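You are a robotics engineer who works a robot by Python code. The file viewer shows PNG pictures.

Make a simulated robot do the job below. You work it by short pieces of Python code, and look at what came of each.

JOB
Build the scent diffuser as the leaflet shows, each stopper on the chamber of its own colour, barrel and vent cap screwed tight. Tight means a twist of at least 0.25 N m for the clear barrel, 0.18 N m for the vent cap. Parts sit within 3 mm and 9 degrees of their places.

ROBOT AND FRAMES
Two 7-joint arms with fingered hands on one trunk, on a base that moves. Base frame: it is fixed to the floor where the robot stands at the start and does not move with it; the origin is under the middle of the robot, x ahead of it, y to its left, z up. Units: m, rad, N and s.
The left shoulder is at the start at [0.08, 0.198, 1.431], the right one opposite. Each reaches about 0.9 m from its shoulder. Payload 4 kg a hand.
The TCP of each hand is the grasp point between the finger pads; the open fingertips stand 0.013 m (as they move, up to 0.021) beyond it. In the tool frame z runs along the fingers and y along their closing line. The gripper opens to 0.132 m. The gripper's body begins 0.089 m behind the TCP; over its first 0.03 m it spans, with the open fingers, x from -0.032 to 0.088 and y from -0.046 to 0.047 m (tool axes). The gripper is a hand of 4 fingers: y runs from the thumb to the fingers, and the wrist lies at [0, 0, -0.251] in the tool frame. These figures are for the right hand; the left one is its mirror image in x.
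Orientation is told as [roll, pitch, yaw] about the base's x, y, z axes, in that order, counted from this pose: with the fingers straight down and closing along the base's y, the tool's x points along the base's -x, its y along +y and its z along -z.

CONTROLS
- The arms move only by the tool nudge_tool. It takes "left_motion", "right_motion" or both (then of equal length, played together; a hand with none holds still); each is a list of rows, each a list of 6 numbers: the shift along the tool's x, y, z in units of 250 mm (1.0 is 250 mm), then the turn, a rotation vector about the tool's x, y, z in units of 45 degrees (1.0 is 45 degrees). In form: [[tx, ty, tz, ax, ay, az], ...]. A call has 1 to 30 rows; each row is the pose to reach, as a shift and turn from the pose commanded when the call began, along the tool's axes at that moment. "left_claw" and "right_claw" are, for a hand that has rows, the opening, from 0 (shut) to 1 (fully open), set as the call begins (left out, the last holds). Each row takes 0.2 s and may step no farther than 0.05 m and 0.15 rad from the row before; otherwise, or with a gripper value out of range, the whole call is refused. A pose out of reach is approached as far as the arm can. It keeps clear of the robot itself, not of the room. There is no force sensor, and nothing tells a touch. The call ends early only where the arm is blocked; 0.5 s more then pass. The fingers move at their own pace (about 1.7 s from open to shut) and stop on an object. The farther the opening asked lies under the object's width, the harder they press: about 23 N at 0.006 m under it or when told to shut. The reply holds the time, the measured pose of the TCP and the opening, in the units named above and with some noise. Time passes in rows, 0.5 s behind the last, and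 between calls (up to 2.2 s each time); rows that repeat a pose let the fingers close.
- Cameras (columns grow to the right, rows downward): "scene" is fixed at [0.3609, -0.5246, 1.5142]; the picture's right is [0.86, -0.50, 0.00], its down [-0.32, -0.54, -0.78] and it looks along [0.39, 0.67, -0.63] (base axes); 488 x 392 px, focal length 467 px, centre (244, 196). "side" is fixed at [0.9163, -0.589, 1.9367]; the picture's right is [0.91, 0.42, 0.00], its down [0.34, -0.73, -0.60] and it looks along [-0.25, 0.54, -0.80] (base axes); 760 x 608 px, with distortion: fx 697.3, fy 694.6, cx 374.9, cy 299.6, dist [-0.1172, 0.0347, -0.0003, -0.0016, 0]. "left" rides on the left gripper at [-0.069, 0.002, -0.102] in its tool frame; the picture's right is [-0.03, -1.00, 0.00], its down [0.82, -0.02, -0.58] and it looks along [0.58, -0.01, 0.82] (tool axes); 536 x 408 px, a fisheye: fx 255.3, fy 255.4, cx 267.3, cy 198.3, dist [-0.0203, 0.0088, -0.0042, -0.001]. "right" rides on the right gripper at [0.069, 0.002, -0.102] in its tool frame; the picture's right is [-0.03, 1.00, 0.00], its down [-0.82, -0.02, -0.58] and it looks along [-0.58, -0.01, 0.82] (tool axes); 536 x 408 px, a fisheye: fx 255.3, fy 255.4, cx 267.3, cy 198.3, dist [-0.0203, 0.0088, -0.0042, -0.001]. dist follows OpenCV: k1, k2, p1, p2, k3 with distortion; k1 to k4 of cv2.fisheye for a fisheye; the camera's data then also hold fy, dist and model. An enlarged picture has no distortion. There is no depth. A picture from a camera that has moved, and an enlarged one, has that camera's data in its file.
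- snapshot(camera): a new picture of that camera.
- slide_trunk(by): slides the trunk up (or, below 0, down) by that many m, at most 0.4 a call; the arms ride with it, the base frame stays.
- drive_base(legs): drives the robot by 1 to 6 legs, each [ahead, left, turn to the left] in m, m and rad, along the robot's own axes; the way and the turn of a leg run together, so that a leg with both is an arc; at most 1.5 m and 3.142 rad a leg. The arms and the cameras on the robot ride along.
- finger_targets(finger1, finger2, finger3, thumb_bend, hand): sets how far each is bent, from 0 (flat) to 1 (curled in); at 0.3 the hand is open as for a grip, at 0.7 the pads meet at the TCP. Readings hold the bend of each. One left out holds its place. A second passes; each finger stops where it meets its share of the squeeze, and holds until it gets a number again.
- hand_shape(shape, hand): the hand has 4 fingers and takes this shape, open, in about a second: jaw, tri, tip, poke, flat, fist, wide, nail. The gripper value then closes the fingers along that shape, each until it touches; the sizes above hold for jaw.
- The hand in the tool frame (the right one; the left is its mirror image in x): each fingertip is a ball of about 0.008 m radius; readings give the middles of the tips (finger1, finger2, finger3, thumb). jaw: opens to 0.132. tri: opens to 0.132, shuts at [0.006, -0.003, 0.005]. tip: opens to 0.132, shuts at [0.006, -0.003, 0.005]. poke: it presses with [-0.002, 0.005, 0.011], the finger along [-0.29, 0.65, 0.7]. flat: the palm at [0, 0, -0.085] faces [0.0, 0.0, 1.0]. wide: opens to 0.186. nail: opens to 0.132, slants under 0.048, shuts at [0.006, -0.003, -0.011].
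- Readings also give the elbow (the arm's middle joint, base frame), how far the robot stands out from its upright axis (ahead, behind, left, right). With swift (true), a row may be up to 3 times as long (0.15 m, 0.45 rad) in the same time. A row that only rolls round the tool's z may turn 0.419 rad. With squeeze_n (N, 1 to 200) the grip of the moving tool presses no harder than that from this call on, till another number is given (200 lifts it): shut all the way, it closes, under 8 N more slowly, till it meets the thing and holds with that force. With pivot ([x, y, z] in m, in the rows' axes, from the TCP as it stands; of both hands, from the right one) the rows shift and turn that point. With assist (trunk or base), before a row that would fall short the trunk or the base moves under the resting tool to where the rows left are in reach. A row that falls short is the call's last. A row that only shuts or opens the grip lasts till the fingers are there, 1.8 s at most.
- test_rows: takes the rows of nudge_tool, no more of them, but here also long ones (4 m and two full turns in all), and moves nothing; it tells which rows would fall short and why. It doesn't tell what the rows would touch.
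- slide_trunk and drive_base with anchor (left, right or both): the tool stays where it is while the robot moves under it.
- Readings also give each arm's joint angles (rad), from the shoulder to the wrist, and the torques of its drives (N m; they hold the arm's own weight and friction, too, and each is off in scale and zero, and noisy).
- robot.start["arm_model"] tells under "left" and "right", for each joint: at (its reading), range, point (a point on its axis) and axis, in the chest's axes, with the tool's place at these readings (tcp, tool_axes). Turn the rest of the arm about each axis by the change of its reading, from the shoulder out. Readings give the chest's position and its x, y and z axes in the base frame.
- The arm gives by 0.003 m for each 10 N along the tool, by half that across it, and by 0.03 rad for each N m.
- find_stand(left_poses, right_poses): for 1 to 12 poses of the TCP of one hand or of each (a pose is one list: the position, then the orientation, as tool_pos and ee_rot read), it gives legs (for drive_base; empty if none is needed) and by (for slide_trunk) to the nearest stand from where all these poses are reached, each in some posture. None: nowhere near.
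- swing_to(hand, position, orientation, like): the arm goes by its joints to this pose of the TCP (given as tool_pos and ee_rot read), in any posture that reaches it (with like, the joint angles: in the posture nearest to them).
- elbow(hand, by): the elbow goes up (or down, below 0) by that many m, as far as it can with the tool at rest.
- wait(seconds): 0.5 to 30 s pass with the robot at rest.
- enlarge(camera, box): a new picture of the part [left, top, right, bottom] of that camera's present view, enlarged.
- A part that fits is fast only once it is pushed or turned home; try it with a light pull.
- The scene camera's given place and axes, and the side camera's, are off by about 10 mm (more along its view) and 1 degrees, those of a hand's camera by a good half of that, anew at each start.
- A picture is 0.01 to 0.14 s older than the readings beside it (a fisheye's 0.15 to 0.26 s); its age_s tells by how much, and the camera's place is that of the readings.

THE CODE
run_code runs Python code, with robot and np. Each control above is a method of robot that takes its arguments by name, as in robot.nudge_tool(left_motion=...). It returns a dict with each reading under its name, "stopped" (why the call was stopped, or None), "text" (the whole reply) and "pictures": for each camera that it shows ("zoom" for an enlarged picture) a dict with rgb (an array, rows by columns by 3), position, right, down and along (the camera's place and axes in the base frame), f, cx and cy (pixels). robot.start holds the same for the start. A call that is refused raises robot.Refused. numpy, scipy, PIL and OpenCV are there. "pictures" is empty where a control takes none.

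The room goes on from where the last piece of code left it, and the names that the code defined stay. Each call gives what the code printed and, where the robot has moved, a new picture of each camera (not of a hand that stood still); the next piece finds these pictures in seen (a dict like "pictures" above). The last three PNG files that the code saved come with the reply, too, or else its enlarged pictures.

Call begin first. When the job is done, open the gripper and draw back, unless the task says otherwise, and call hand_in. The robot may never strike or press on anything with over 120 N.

Request:
begin()

```text
The code runs in /workdir/runs/start0.
clock: 0.0
left_tool_pos: [0.3756, 0.2628, 1.0173]
left_ee_rot: [-0.003, 0.0, 0.0]
left_grip_width: 0.1313
left_shape: jaw
left_bend: [0.3, 0.3, 0.3, 0.3]
left_fingertips: [[-0.0173, 0.0744, 0.0057], [0.0184, 0.0741, 0.0053], [0.0184, -0.0736, 0.005], [-0.0182, -0.0742, 0.005]]
left_joint angles: [0.216, -0.705, 1.25, 1.445, 2.047, 2.637, -2.882]
left_joint torques: [1.59, 4.98, 10.26, 7.15, 0.2, 0.03, 0.09]
left_elbow: [0.0887, 0.1998, 1.1776]
right_tool_pos: [0.3874, -0.0366, 1.0797]
right_ee_rot: [-0.002, 0.001, -0.001]
right_grip_width: 0.1319
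right_shape: jaw
right_bend: [0.3, 0.3, 0.3, 0.3]
right_fingertips: [[0.0182, 0.0747, 0.0052], [-0.0181, 0.0741, 0.0055], [-0.0175, -0.0742, 0.0045], [0.018, -0.0737, 0.0051]]
right_joint angles: [-0.483, -0.611, 1.534, 1.136, 1.854, 2.854, 0.766]
right_joint torques: [0.12, 5.54, 11.03, 5.99, 0.06, -0.04, 0.06]
right_elbow: [0.1324, -0.1682, 1.2197]
trunk travel left (down, up): [-0.84, 0.0]
robot x, y, heading: [-0.0004, 0.0018, 0.001]
stands out: [0.471, 0.275, 0.346, 0.319]
chest position: [0.0016, 0.0, 1.4309]
chest axes: [[1.0, 0.0, -0.0012], [0.0, 1.0, -0.0004], [0.0012, 0.0004, 1.0]]
at 0 s; pictures: scene, right, left, side
```

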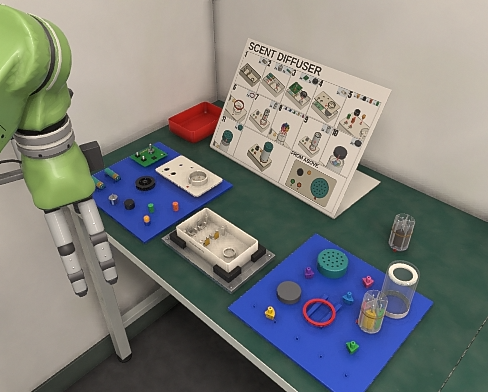

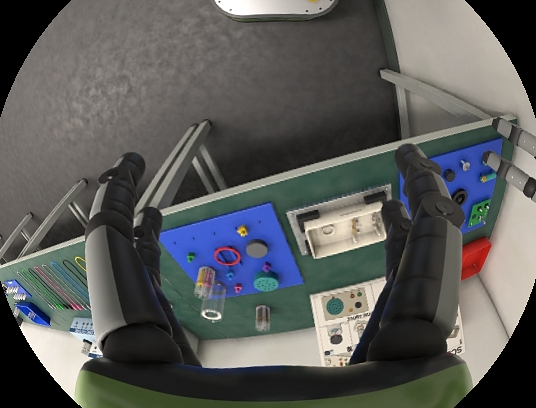

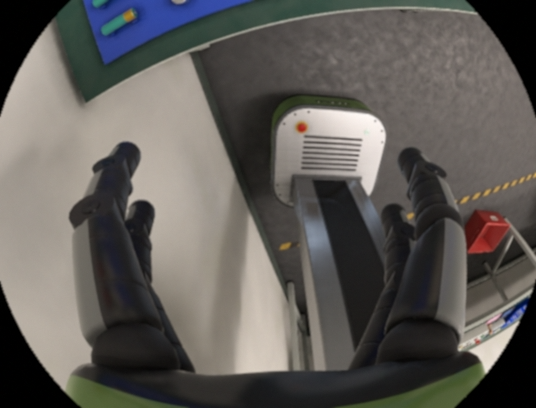

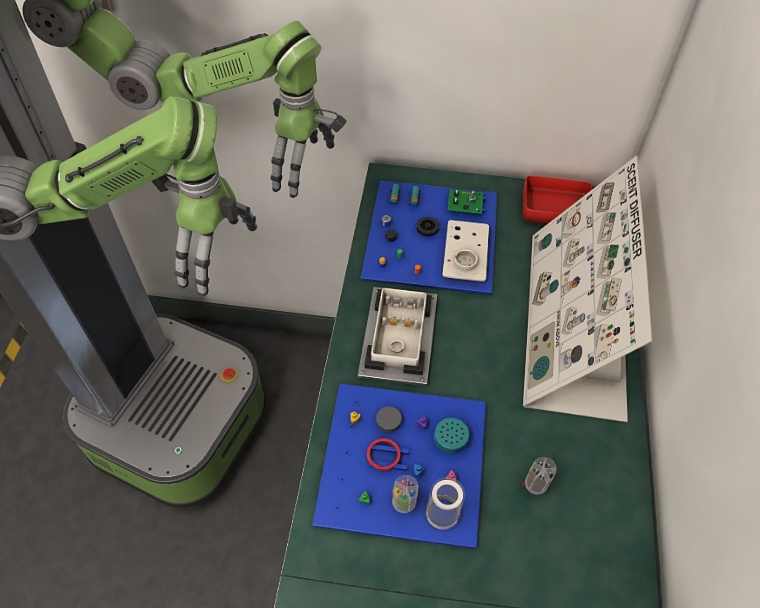

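```python
from PIL import Image
import cv2
print(robot.start.keys())
print(robot.start['arm_model'])
r=robot.enlarge(camera='scene', box=[205,30,400,220])
print(r['text'])
z=r['pictures']['zoom']
print(z['rgb'].shape, {k:v for k,v in z.items() if k!='rgb'})
```

```text
dict_keys(['stopped', 'text', 'clock', 'left_tool_pos', 'left_ee_rot', 'left_grip_width', 'left_shape', 'left_bend', 'left_fingertips', 'left_joint angles', 'left_joint torques', 'left_elbow', 'right_tool_pos', 'right_ee_rot', 'right_grip_width', 'right_shape', 'right_bend', 'right_fingertips', 'right_joint angles', 'right_joint torques', 'right_elbow', 'trunk travel left (down, up)', 'robot x, y, heading', 'stands out', 'chest position', 'chest axes', 'pictures', 'arm_model'])
{'left': {'at': [0.2159, -0.70546, 1.25035, 1.44443, 2.04727, 2.63702, -2.88136], 'range': [[-1.8675, 1.8675], [-1.15192, 2.16421], [-0.45379, 1.65806], [0.03491, 2.56563], [-2.86234, 2.86234], [-2.86234, 2.86234], [-3.00197, 3.00197]], 'point': [[0.0782, 0.1969, 0.1004], [0.0783, 0.197, 0.0003], [-0.0279, 0.1737, -0.1277], [0.0874, 0.199, -0.2525], [0.1888, 0.2212, -0.2456], [0.3739, 0.2618, -0.161], [0.374, 0.2618, -0.231]], 'axis': [[-0.0012, -0.0004, 1.0], [0.2142, -0.9768, -0.0001], [0.2142, -0.9768, -0.0001], [0.2142, -0.9768, -0.0001], [-0.892, -0.1956, -0.4076], [-0.8376, 0.2228, 0.4988], [-0.0016, 0.0001, 1.0]], 'slides': [False, False, False, False, False, False, False], 'tcp': [0.3743, 0.2618, -0.4124], 'tool_axes': [[-1.0, 0.0, -0.0016], [0.0, 1.0, -0.0001], [0.0016, -0.0001, -1.0]]}, 'right': {'at': [-0.48415, -0.61156, 1.53397, 1.13621, 1.85302, 2.85344, 0.76637], 'range': [[-1.8675, 1.8675], [-1.15192, 2.16421], [-0.45379, 1.65806], [0.03491, 2.56563], [-2.86234, 2.86234], [-2.86234, 2.86234], [-3.00197, 3.00197]], 'point':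 [[0.0782, -0.1981, 0.1002], [0.0783, -0.1981, 0.0001], [-0.0068, -0.2429, -0.1375], [0.131, -0.1705, -0.21], [0.2223, -0.1225, -0.1959], [0.3844, -0.0372, -0.0984], [0.3844, -0.0372, -0.1684]], 'axis': [[0.0012, 0.0004, -1.0], [0.4654, -0.8851, 0.0002], [0.4654, -0.8851, 0.0002], [0.4654, -0.8851, 0.0002], [0.7812, 0.4109, 0.4699], [0.6245, 0.6008, -0.4991], [0.0013, 0.0004, -1.0]], 'slides': [False, False, False, False, False, False, False], 'tcp': [0.3847, -0.0371, -0.3497], 'tool_axes': [[-1.0, 0.0, -0.0013], [0.0, 1.0, 0.0004], [0.0013, 0.0004, -1.0]]}}
2.06 times; it has an f, cx and cy of its own
(392, 488, 3) {'position': array([ 0.3609, -0.5246,  1.5142]), 'right': array([ 0.8635, -0.5043,  0.    ]), 'down': array([-0.3173, -0.5433, -0.7773]), 'along': array([ 0.392 ,  0.6712, -0.6291]), 'f': 964.0, 'cx': 123.3, 'cy': 342.5, 'age_s': 0.063}
at 0 s; pictures: 002_zoom.png
```

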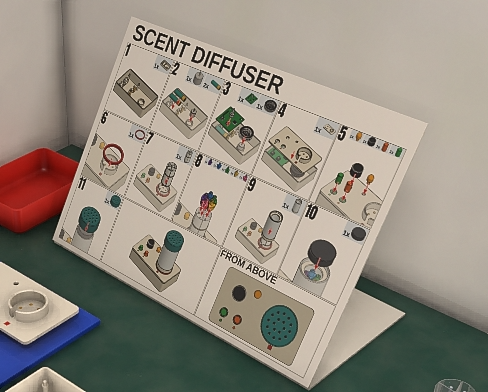

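```python
def zoom(cam, box, name=None, up=1):
    r=robot.enlarge(camera=cam, box=[int(b) for b in box])
    z=r['pictures']['zoom']
    if name:
        im=Image.fromarray(z['rgb'])
        if up!=1: im=im.resize((int(im.width*up),int(im.height*up)),Image.LANCZOS)
        im.save(name)
    return z
zoom('scene',[225,50,306,115],'a.png',2)
zoom('scene',[275,65,356,130],'b.png',2)
zoom('scene',[315,80,396,145],'c.png',2)
```

```text
at 0 s; pictures: a.png, b.png, c.png
```

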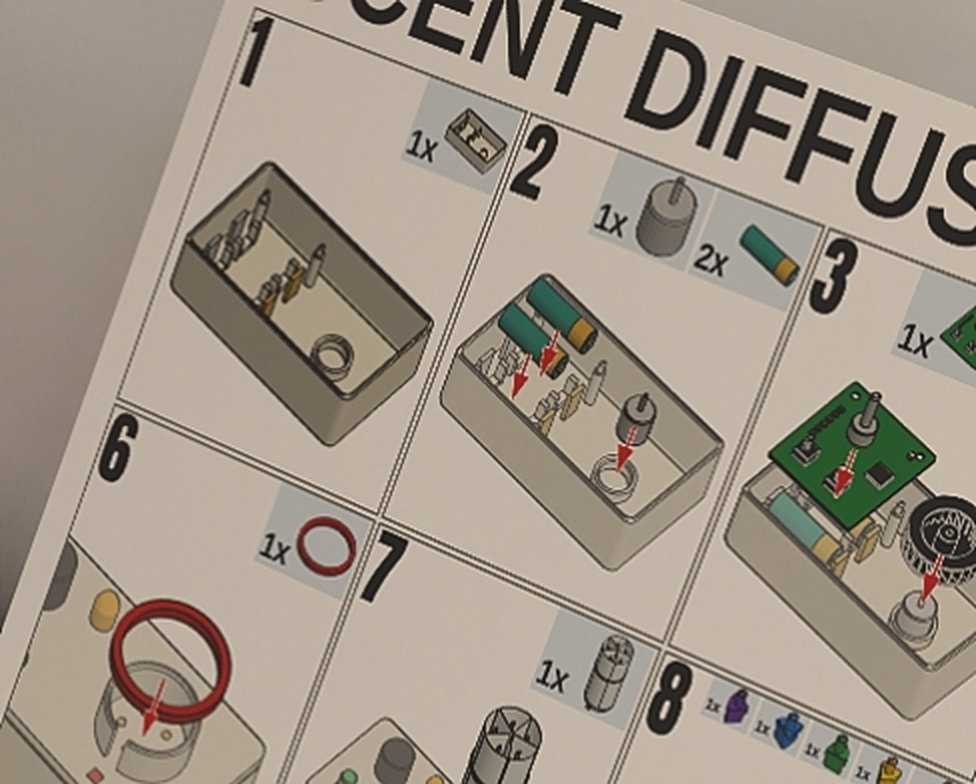

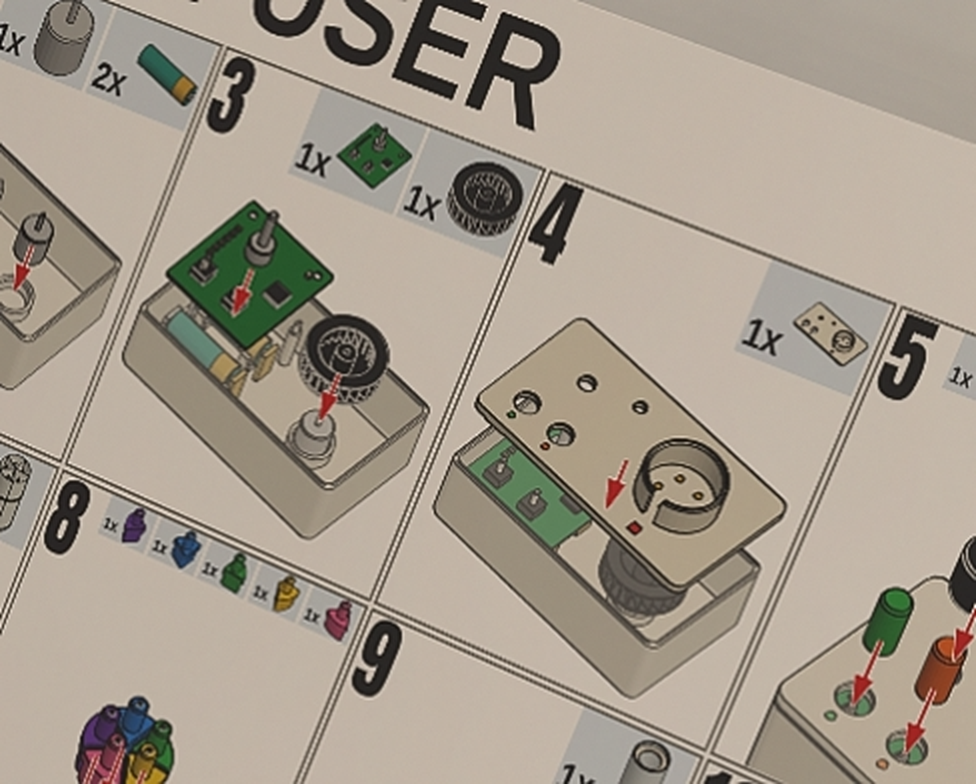

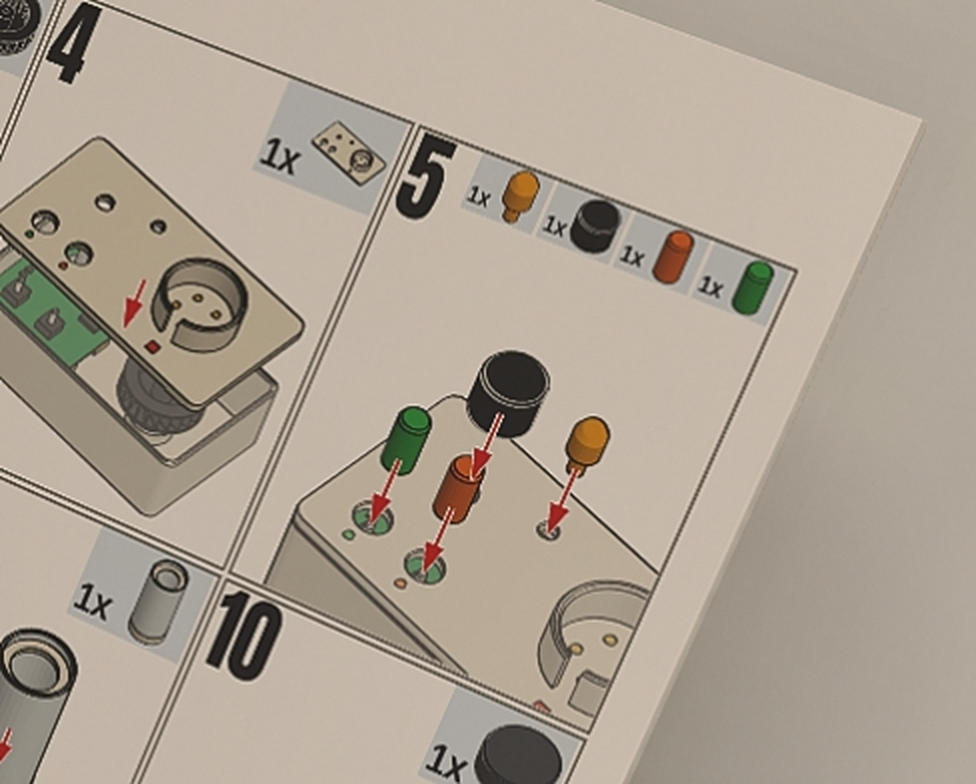

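```python
zoom('scene',[208,90,289,155],'a.png',2)
zoom('scene',[255,100,336,165],'b.png',2)
zoom('scene',[295,115,376,180],'c.png',2)
```

```text
at 0 s; pictures: a.png, b.png, c.png
```

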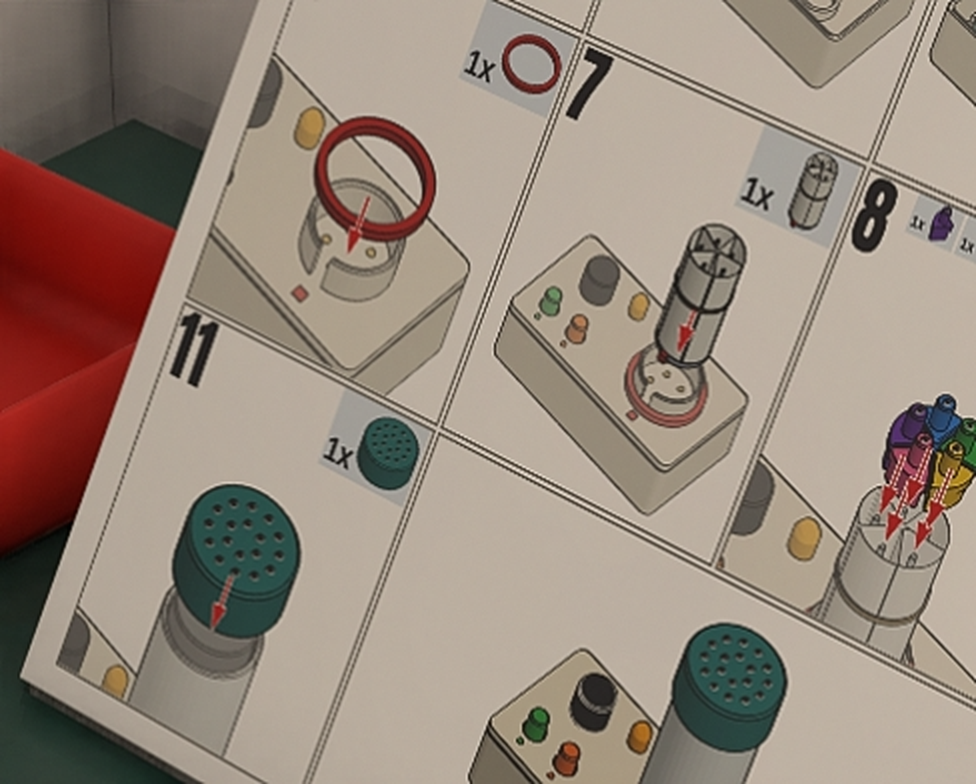

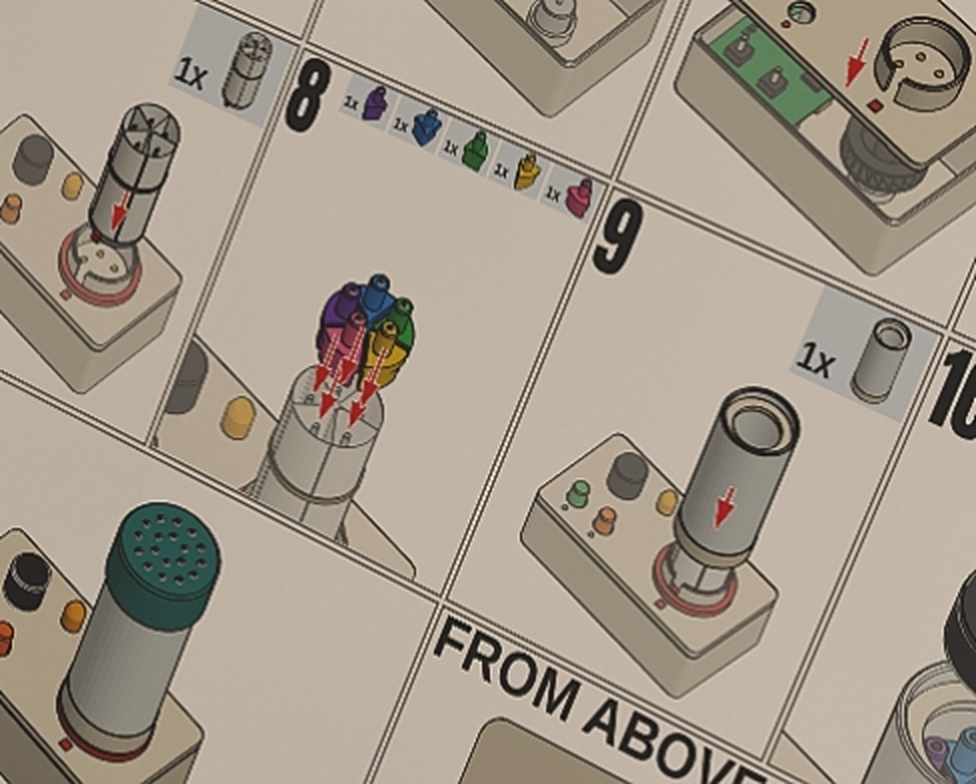

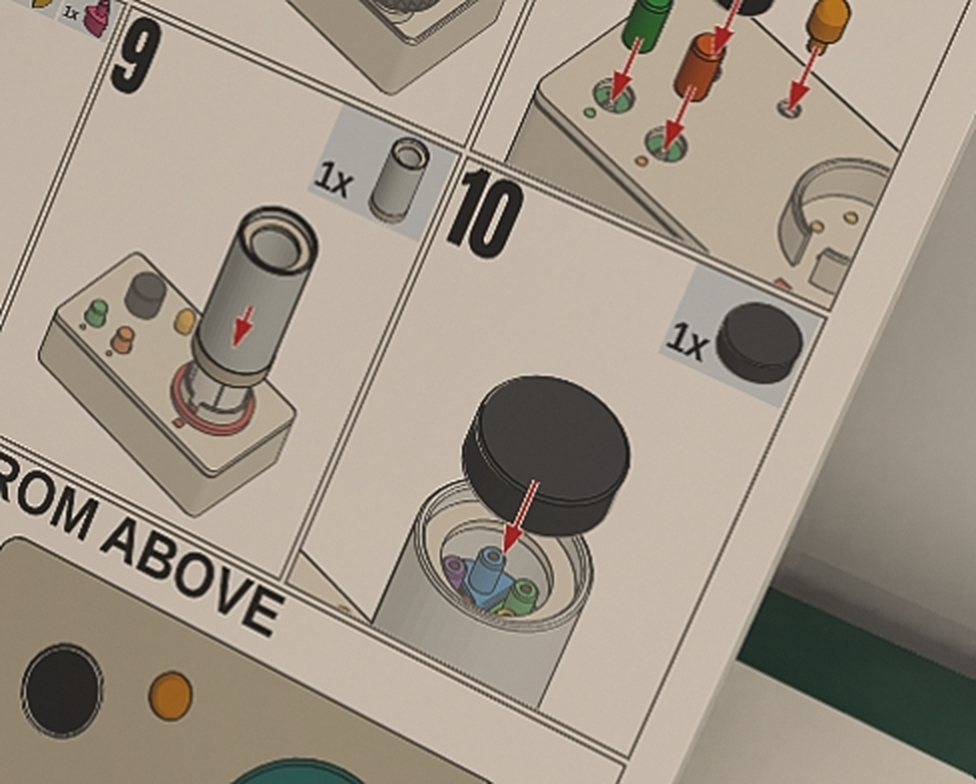

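```python
zoom('scene',[205,115,286,180],'a.png',2)
zoom('scene',[275,148,356,213],'b.png',2)
zoom('scene',[160,200,280,296],'c.png',2)
```

```text
at 0 s; pictures: a.png, b.png, c.png
```

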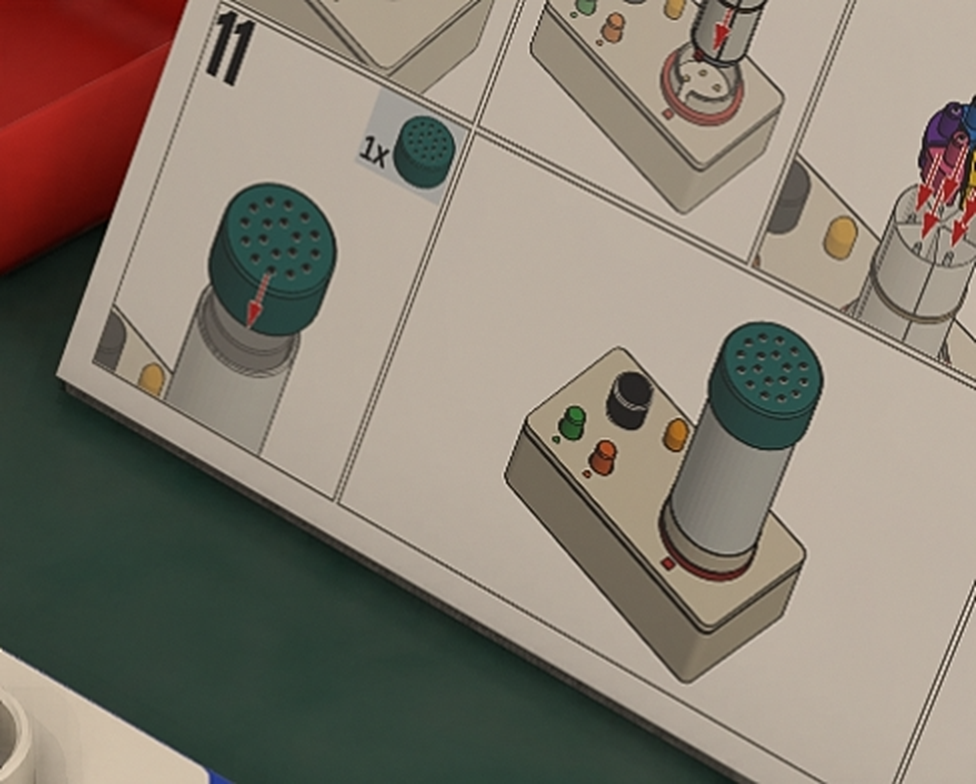

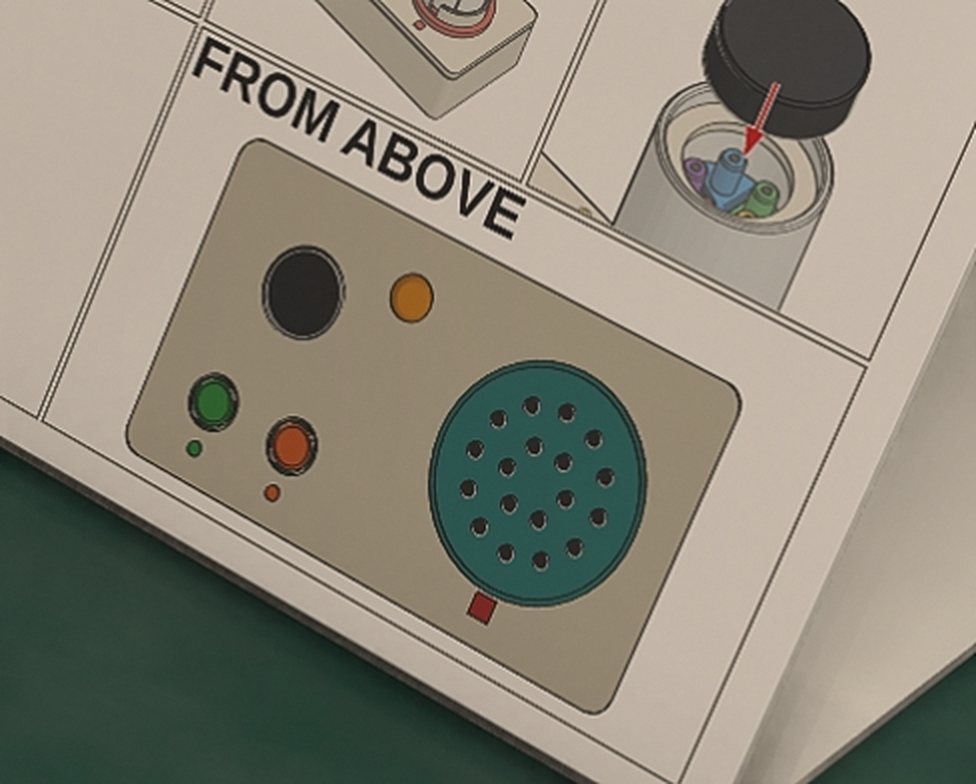

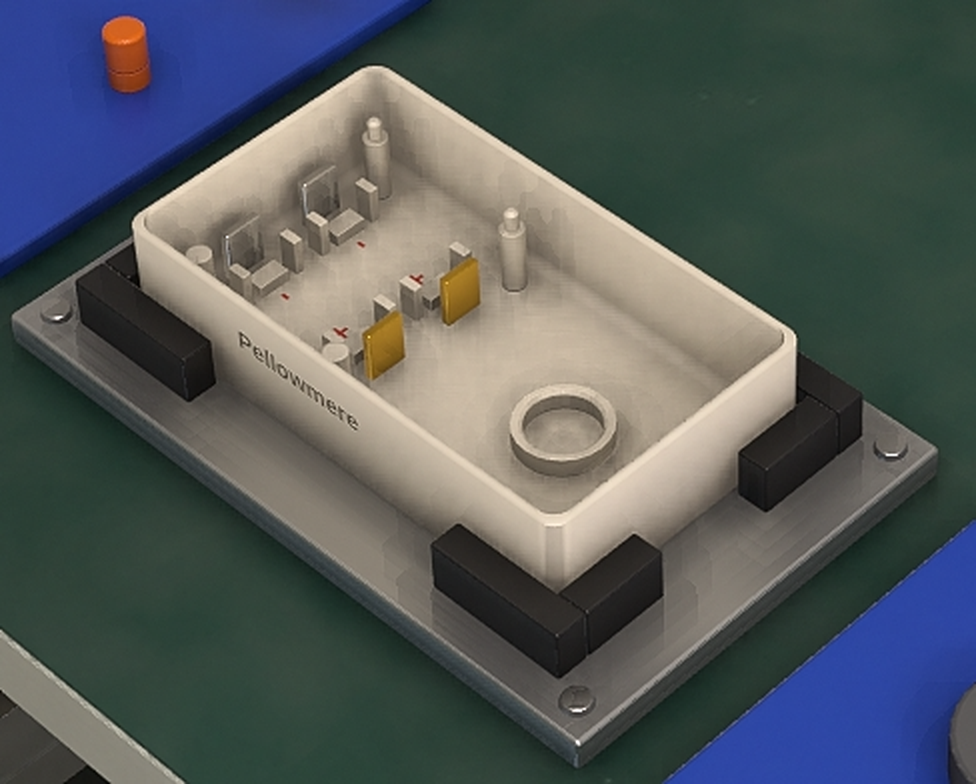

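```python
zoom('scene',[90,135,240,255],'a.png',2)
zoom('scene',[255,240,375,336],'b.png',2)
zoom('scene',[330,205,490,365],'c.png',2)
```

```text
Traceback (most recent call last):
  File "code5", line 4, in <module>
    zoom('scene',[330,205,490,365],'c.png',2)
    ~~~~^^^^^^^^^^^^^^^^^^^^^^^^^^^^^^^^^^^^^
  File "code2", line 3, in zoom
    r=robot.enlarge(camera=cam, box=[int(b) for b in box])
Refused: 490 is not a number from 0 to 488
at 0 s; pictures: a.png, b.png
```

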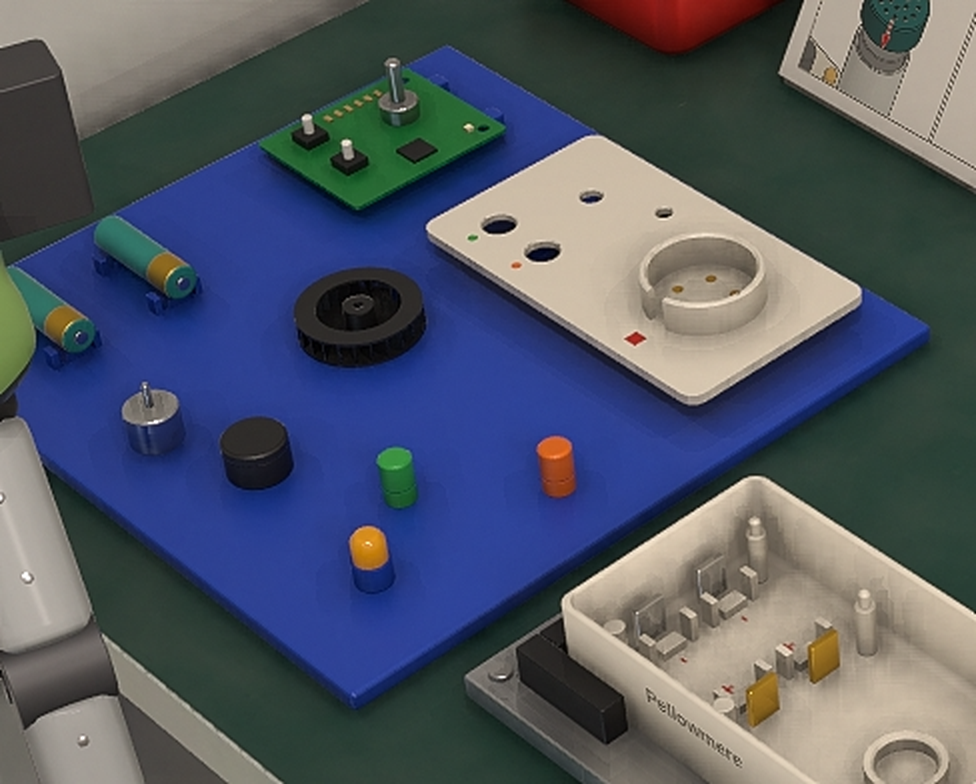

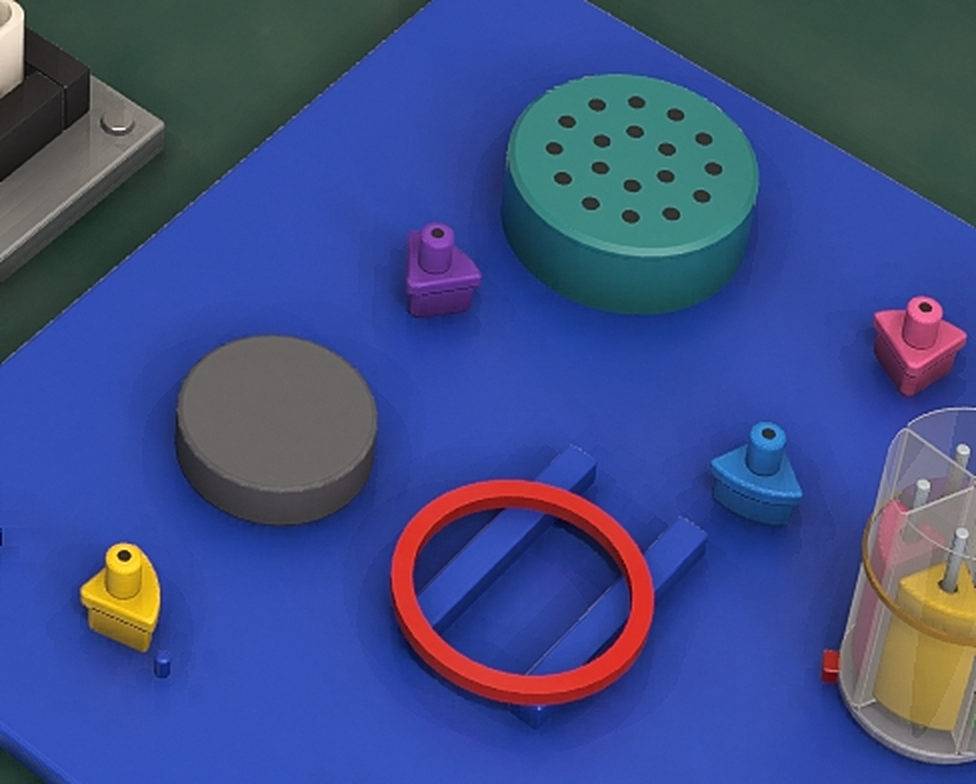

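```python
zoom('side',[360,175,510,295],'a.png',1.5)
zoom('side',[335,280,465,384],'b.png',1.5)
zoom('side',[330,390,510,534],'c.png',1.5)
```

```text
at 0 s; pictures: a.png, b.png, c.png
```

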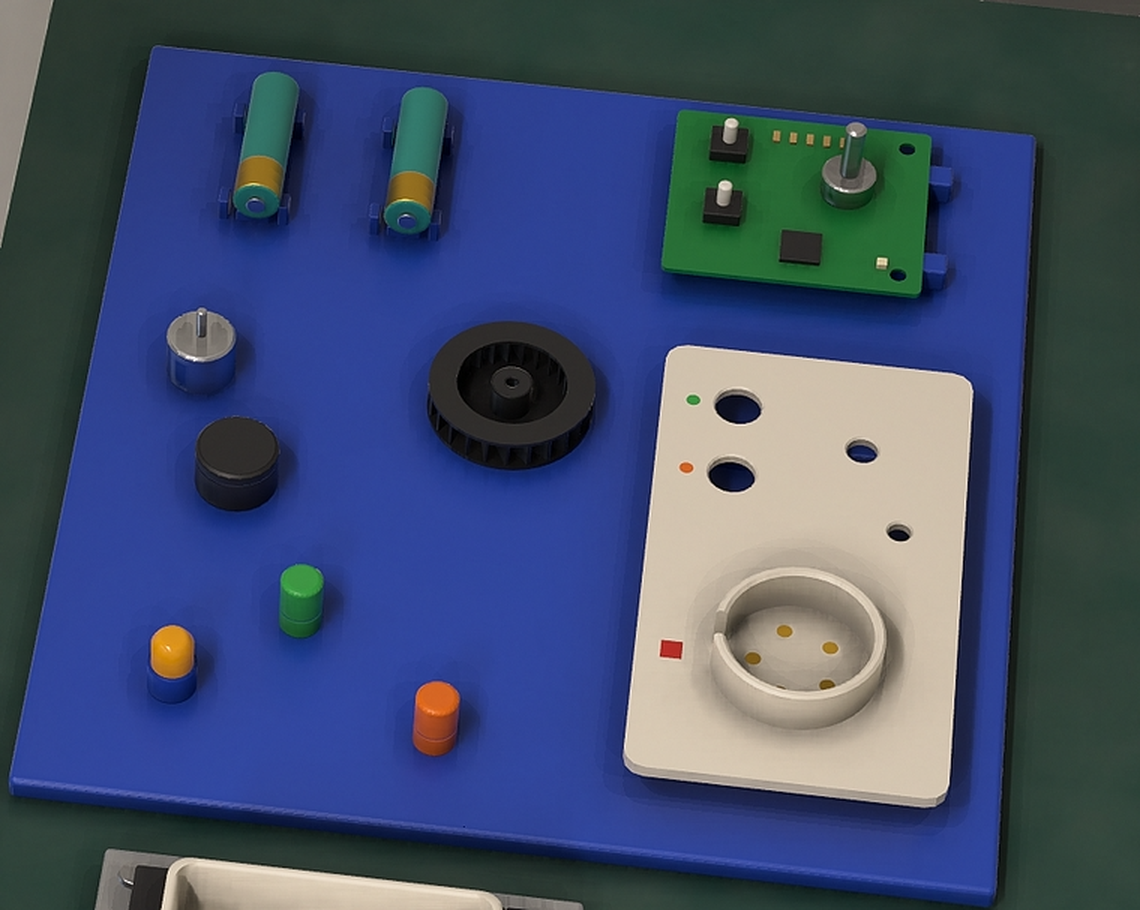

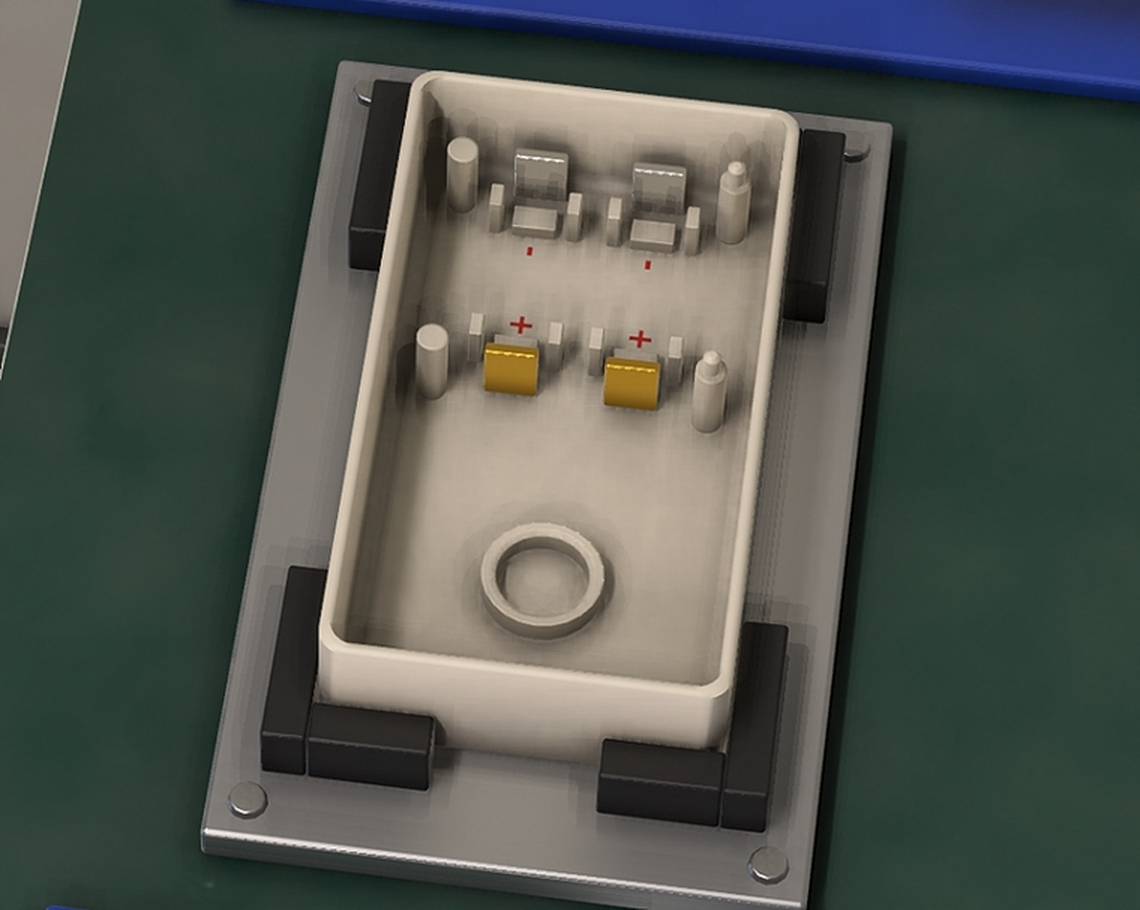

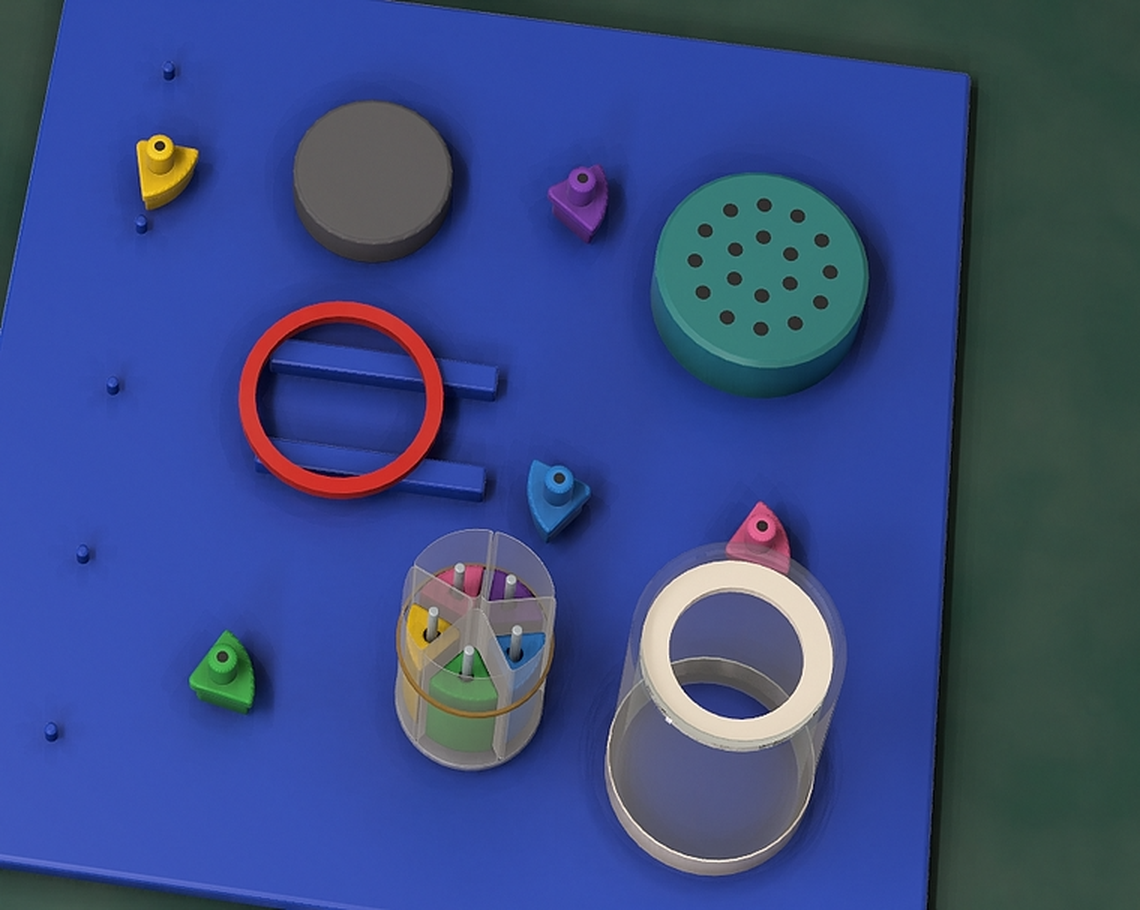

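```python
zoom('scene',[325,255,435,365],'a.png',2)
zoom('scene',[365,200,445,264],'b.png',2)
zoom('side',[480,430,610,534],'c.png',1.3)
```

```text
at 0 s; pictures: a.png, b.png, c.png
```

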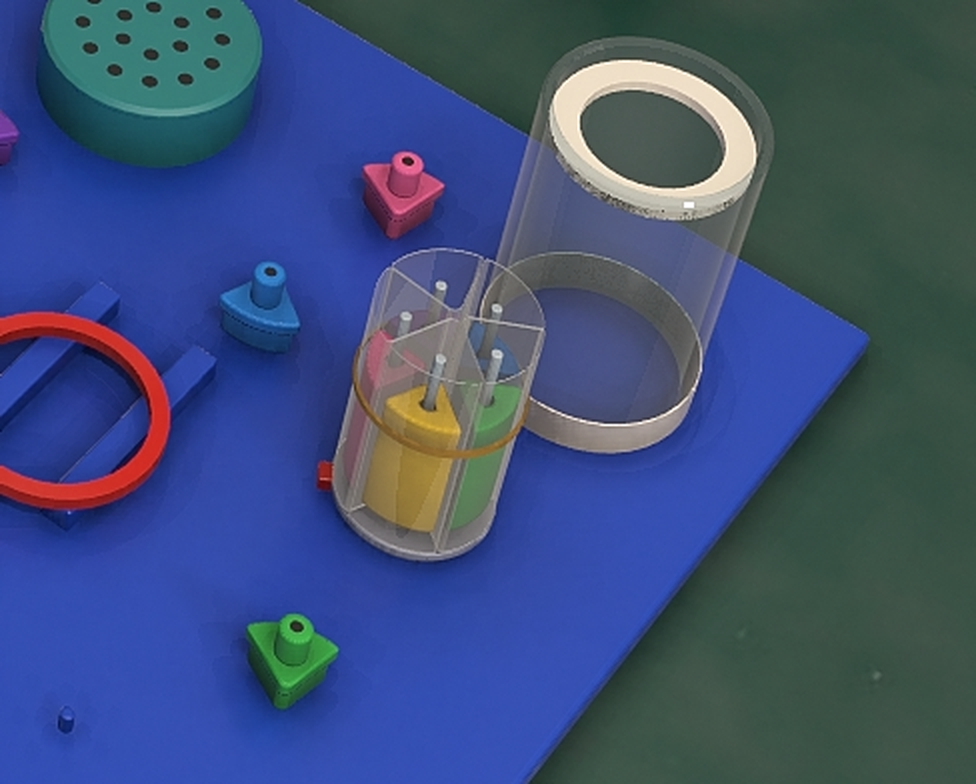

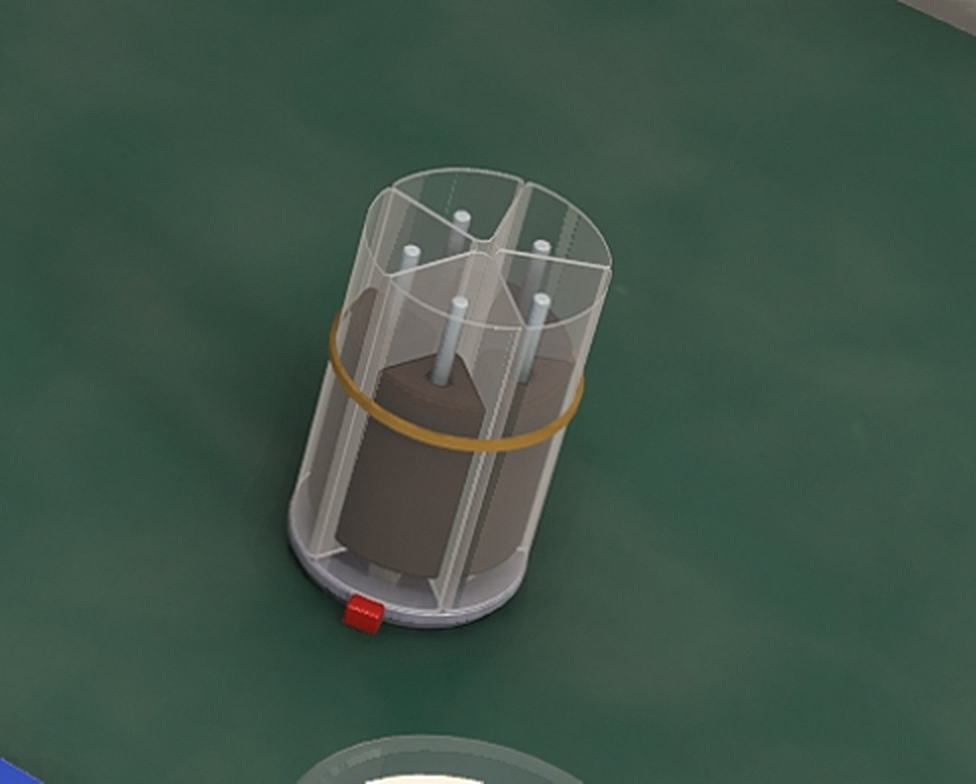

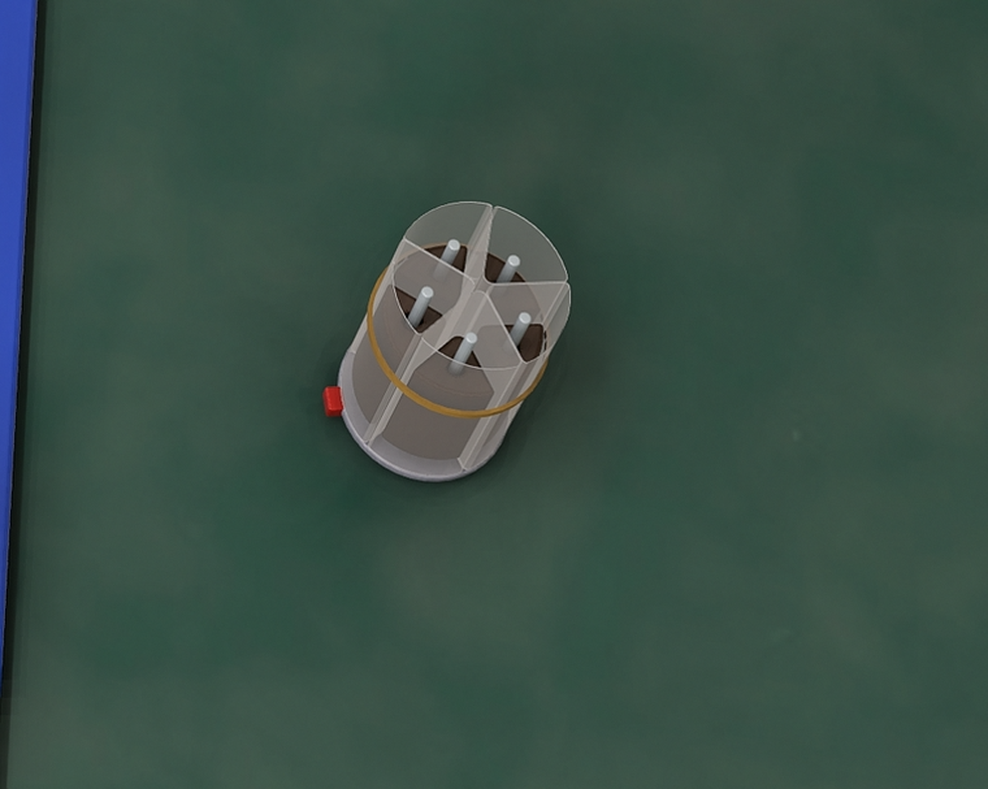

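```python
import time
from scipy.spatial.transform import Rotation as Rot
from scipy.optimize import least_squares
np.set_printoptions(precision=4, suppress=True, linewidth=160)
P0=robot.start['pictures']
for k,v in P0.items(): print(k,{a:b for a,b in v.items() if a!='rgb'})
def camR(c): 
    return np.array([c['right'],c['down'],c['along']]).T
def ray_cam(c,uv):
    uv=np.array(uv,float).reshape(-1,1,2)
    K=np.array([[c['f'],0,c['cx']],[0,c.get('fy',c['f']),c['cy']],[0,0,1]])
    d=c.get('dist')
    if d is None: n=cv2.undistortPoints(uv,K,None)
    elif 'fish' in str(c.get('model')): n=cv2.fisheye.undistortPoints(uv,K,np.array(d,float))
    else: n=cv2.undistortPoints(uv,K,np.array(d,float))
    n=n.reshape(-1,2); v=np.c_[n,np.ones(len(n))]
    return v/np.linalg.norm(v,axis=1)[:,None]
def ray(c,uv):
    v=ray_cam(c,uv)@camR(c).T
    return np.array(c['position']),v[0]/np.linalg.norm(v[0])
def tri(rays):
    A=np.zeros((3,3));b=np.zeros(3)
    for o,d in rays:
        M=np.eye(3)-np.outer(d,d);A+=M;b+=M@o
    p=np.linalg.solve(A,b)
    return p,[np.linalg.norm(np.cross(p-o,d)) for o,d in rays]
pts={'matA_near':((144,242),(360,279)),'matA_far_r':((232,186),(492,293)),'matB_1':((228,308),(339,384)),'matB_2':((316,234),(485,401)),'matB_3':((433,302),(476,547)),
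'motor':((113,199),(386,220)),'led':((147,218),(382,260)),'cap':((333,260),(451,432)),'ring':((319,312),(384,453)),'seat':((229,253),(397,346)),'pcbshaft':((150,144),(473,191))}
for k,(a,b) in pts.items():
    print(k,*tri([ray(P0['scene'],a),ray(P0['side'],b)]))
zoom('side',[130,60,370,310],'a.png',1.3)
```

```text
scene {'position': array([ 0.3609, -0.5246,  1.5142]), 'right': array([ 0.8635, -0.5043,  0.    ]), 'down': array([-0.3173, -0.5433, -0.7773]), 'along': array([ 0.392 ,  0.6712, -0.6291]), 'f': 467.2, 'cx': 244.0, 'cy': 196.0, 'age_s': 0.063}
right {'position': array([ 0.3177, -0.0347,  1.1818]), 'right': array([ 0.0257,  0.9997, -0.0005]), 'down': array([ 0.8171, -0.0207,  0.5761]), 'along': array([ 0.5758, -0.0153, -0.8174]), 'f': 255.3, 'cx': 267.3, 'cy': 198.3, 'fy': 255.4, 'dist': array([-0.0203,  0.0088, -0.0042, -0.001 ]), 'model': 'fisheye', 'age_s': 0.244}
left {'position': array([0.4458, 0.2658, 1.1196]), 'right': array([ 0.0273, -0.9997,  0.0019]), 'down': array([-0.8155, -0.0212,  0.5784]), 'along': array([-0.5781, -0.0173, -0.8158]), 'f': 255.3, 'cx': 267.3, 'cy': 198.3, 'fy': 255.4, 'dist': array([-0.0203,  0.0088, -0.0042, -0.001 ]), 'model': 'fisheye', 'age_s': 0.234}
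side {'position': array([ 0.9163, -0.589 ,  1.9367]), 'right': array([0.9054, 0.4245, 0.    ]), 'down': array([ 0.341 , -0.7274, -0.5955]), 'along': array([-0.2528,  0.5392, -0.8034]), 'f': 697.3, 'cx': 374.9, 'cy': 299.6, 'fy': 694.6, 'dist': array([-0.1172,  0.0347, -0.0003, -0.0016,  0.    ]), 'model': 'radial', 'age_s': 0.067}
matA_near [0.5269 0.1723 0.8436] [np.float64(0.005499245331537744), np.float64(0.005499245331537581)]
matA_far_r [0.7769 0.2535 0.8379] [np.float64(0.007017872142587951), np.float64(0.0070178721425877034)]
matB_1 [ 0.5962 -0.0591  0.843 ] [np.float64(0.005111877471964024), np.float64(0.005111877471963957)]
matB_2 [0.846  0.017  0.8425] [np.float64(0.0070972595706927195), np.float64(0.007097259570692813)]
matB_3 [ 0.922  -0.2309  0.84  ] [np.float64(0.00541685907934187), np.float64(0.005416859079341717)]
motor [0.5128 0.3289 0.8542] [np.float64(0.007680790306662233), np.float64(0.007680790306662322)]
led [0.5532 0.2198 0.8623] [np.float64(0.006975057201344265), np.float64(0.006975057201344203)]
cap [ 0.8152 -0.0742  0.8638] [np.float64(0.006519304892931079), np.float64(0.006519304892931074)]
ring [ 0.7261 -0.1503  0.8502] [np.float64(0.005851442150054724), np.float64(0.0058514421500547205)]
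seat [0.6595 0.0538 0.8494] [np.float64(0.006429461190936976), np.float64(0.0064294611909369494)]
pcbshaft [0.6561 0.4621 0.8806] [np.float64(0.008405172082907156), np.float64(0.008405172082907201)]
at 0 s; pictures: a.png
```

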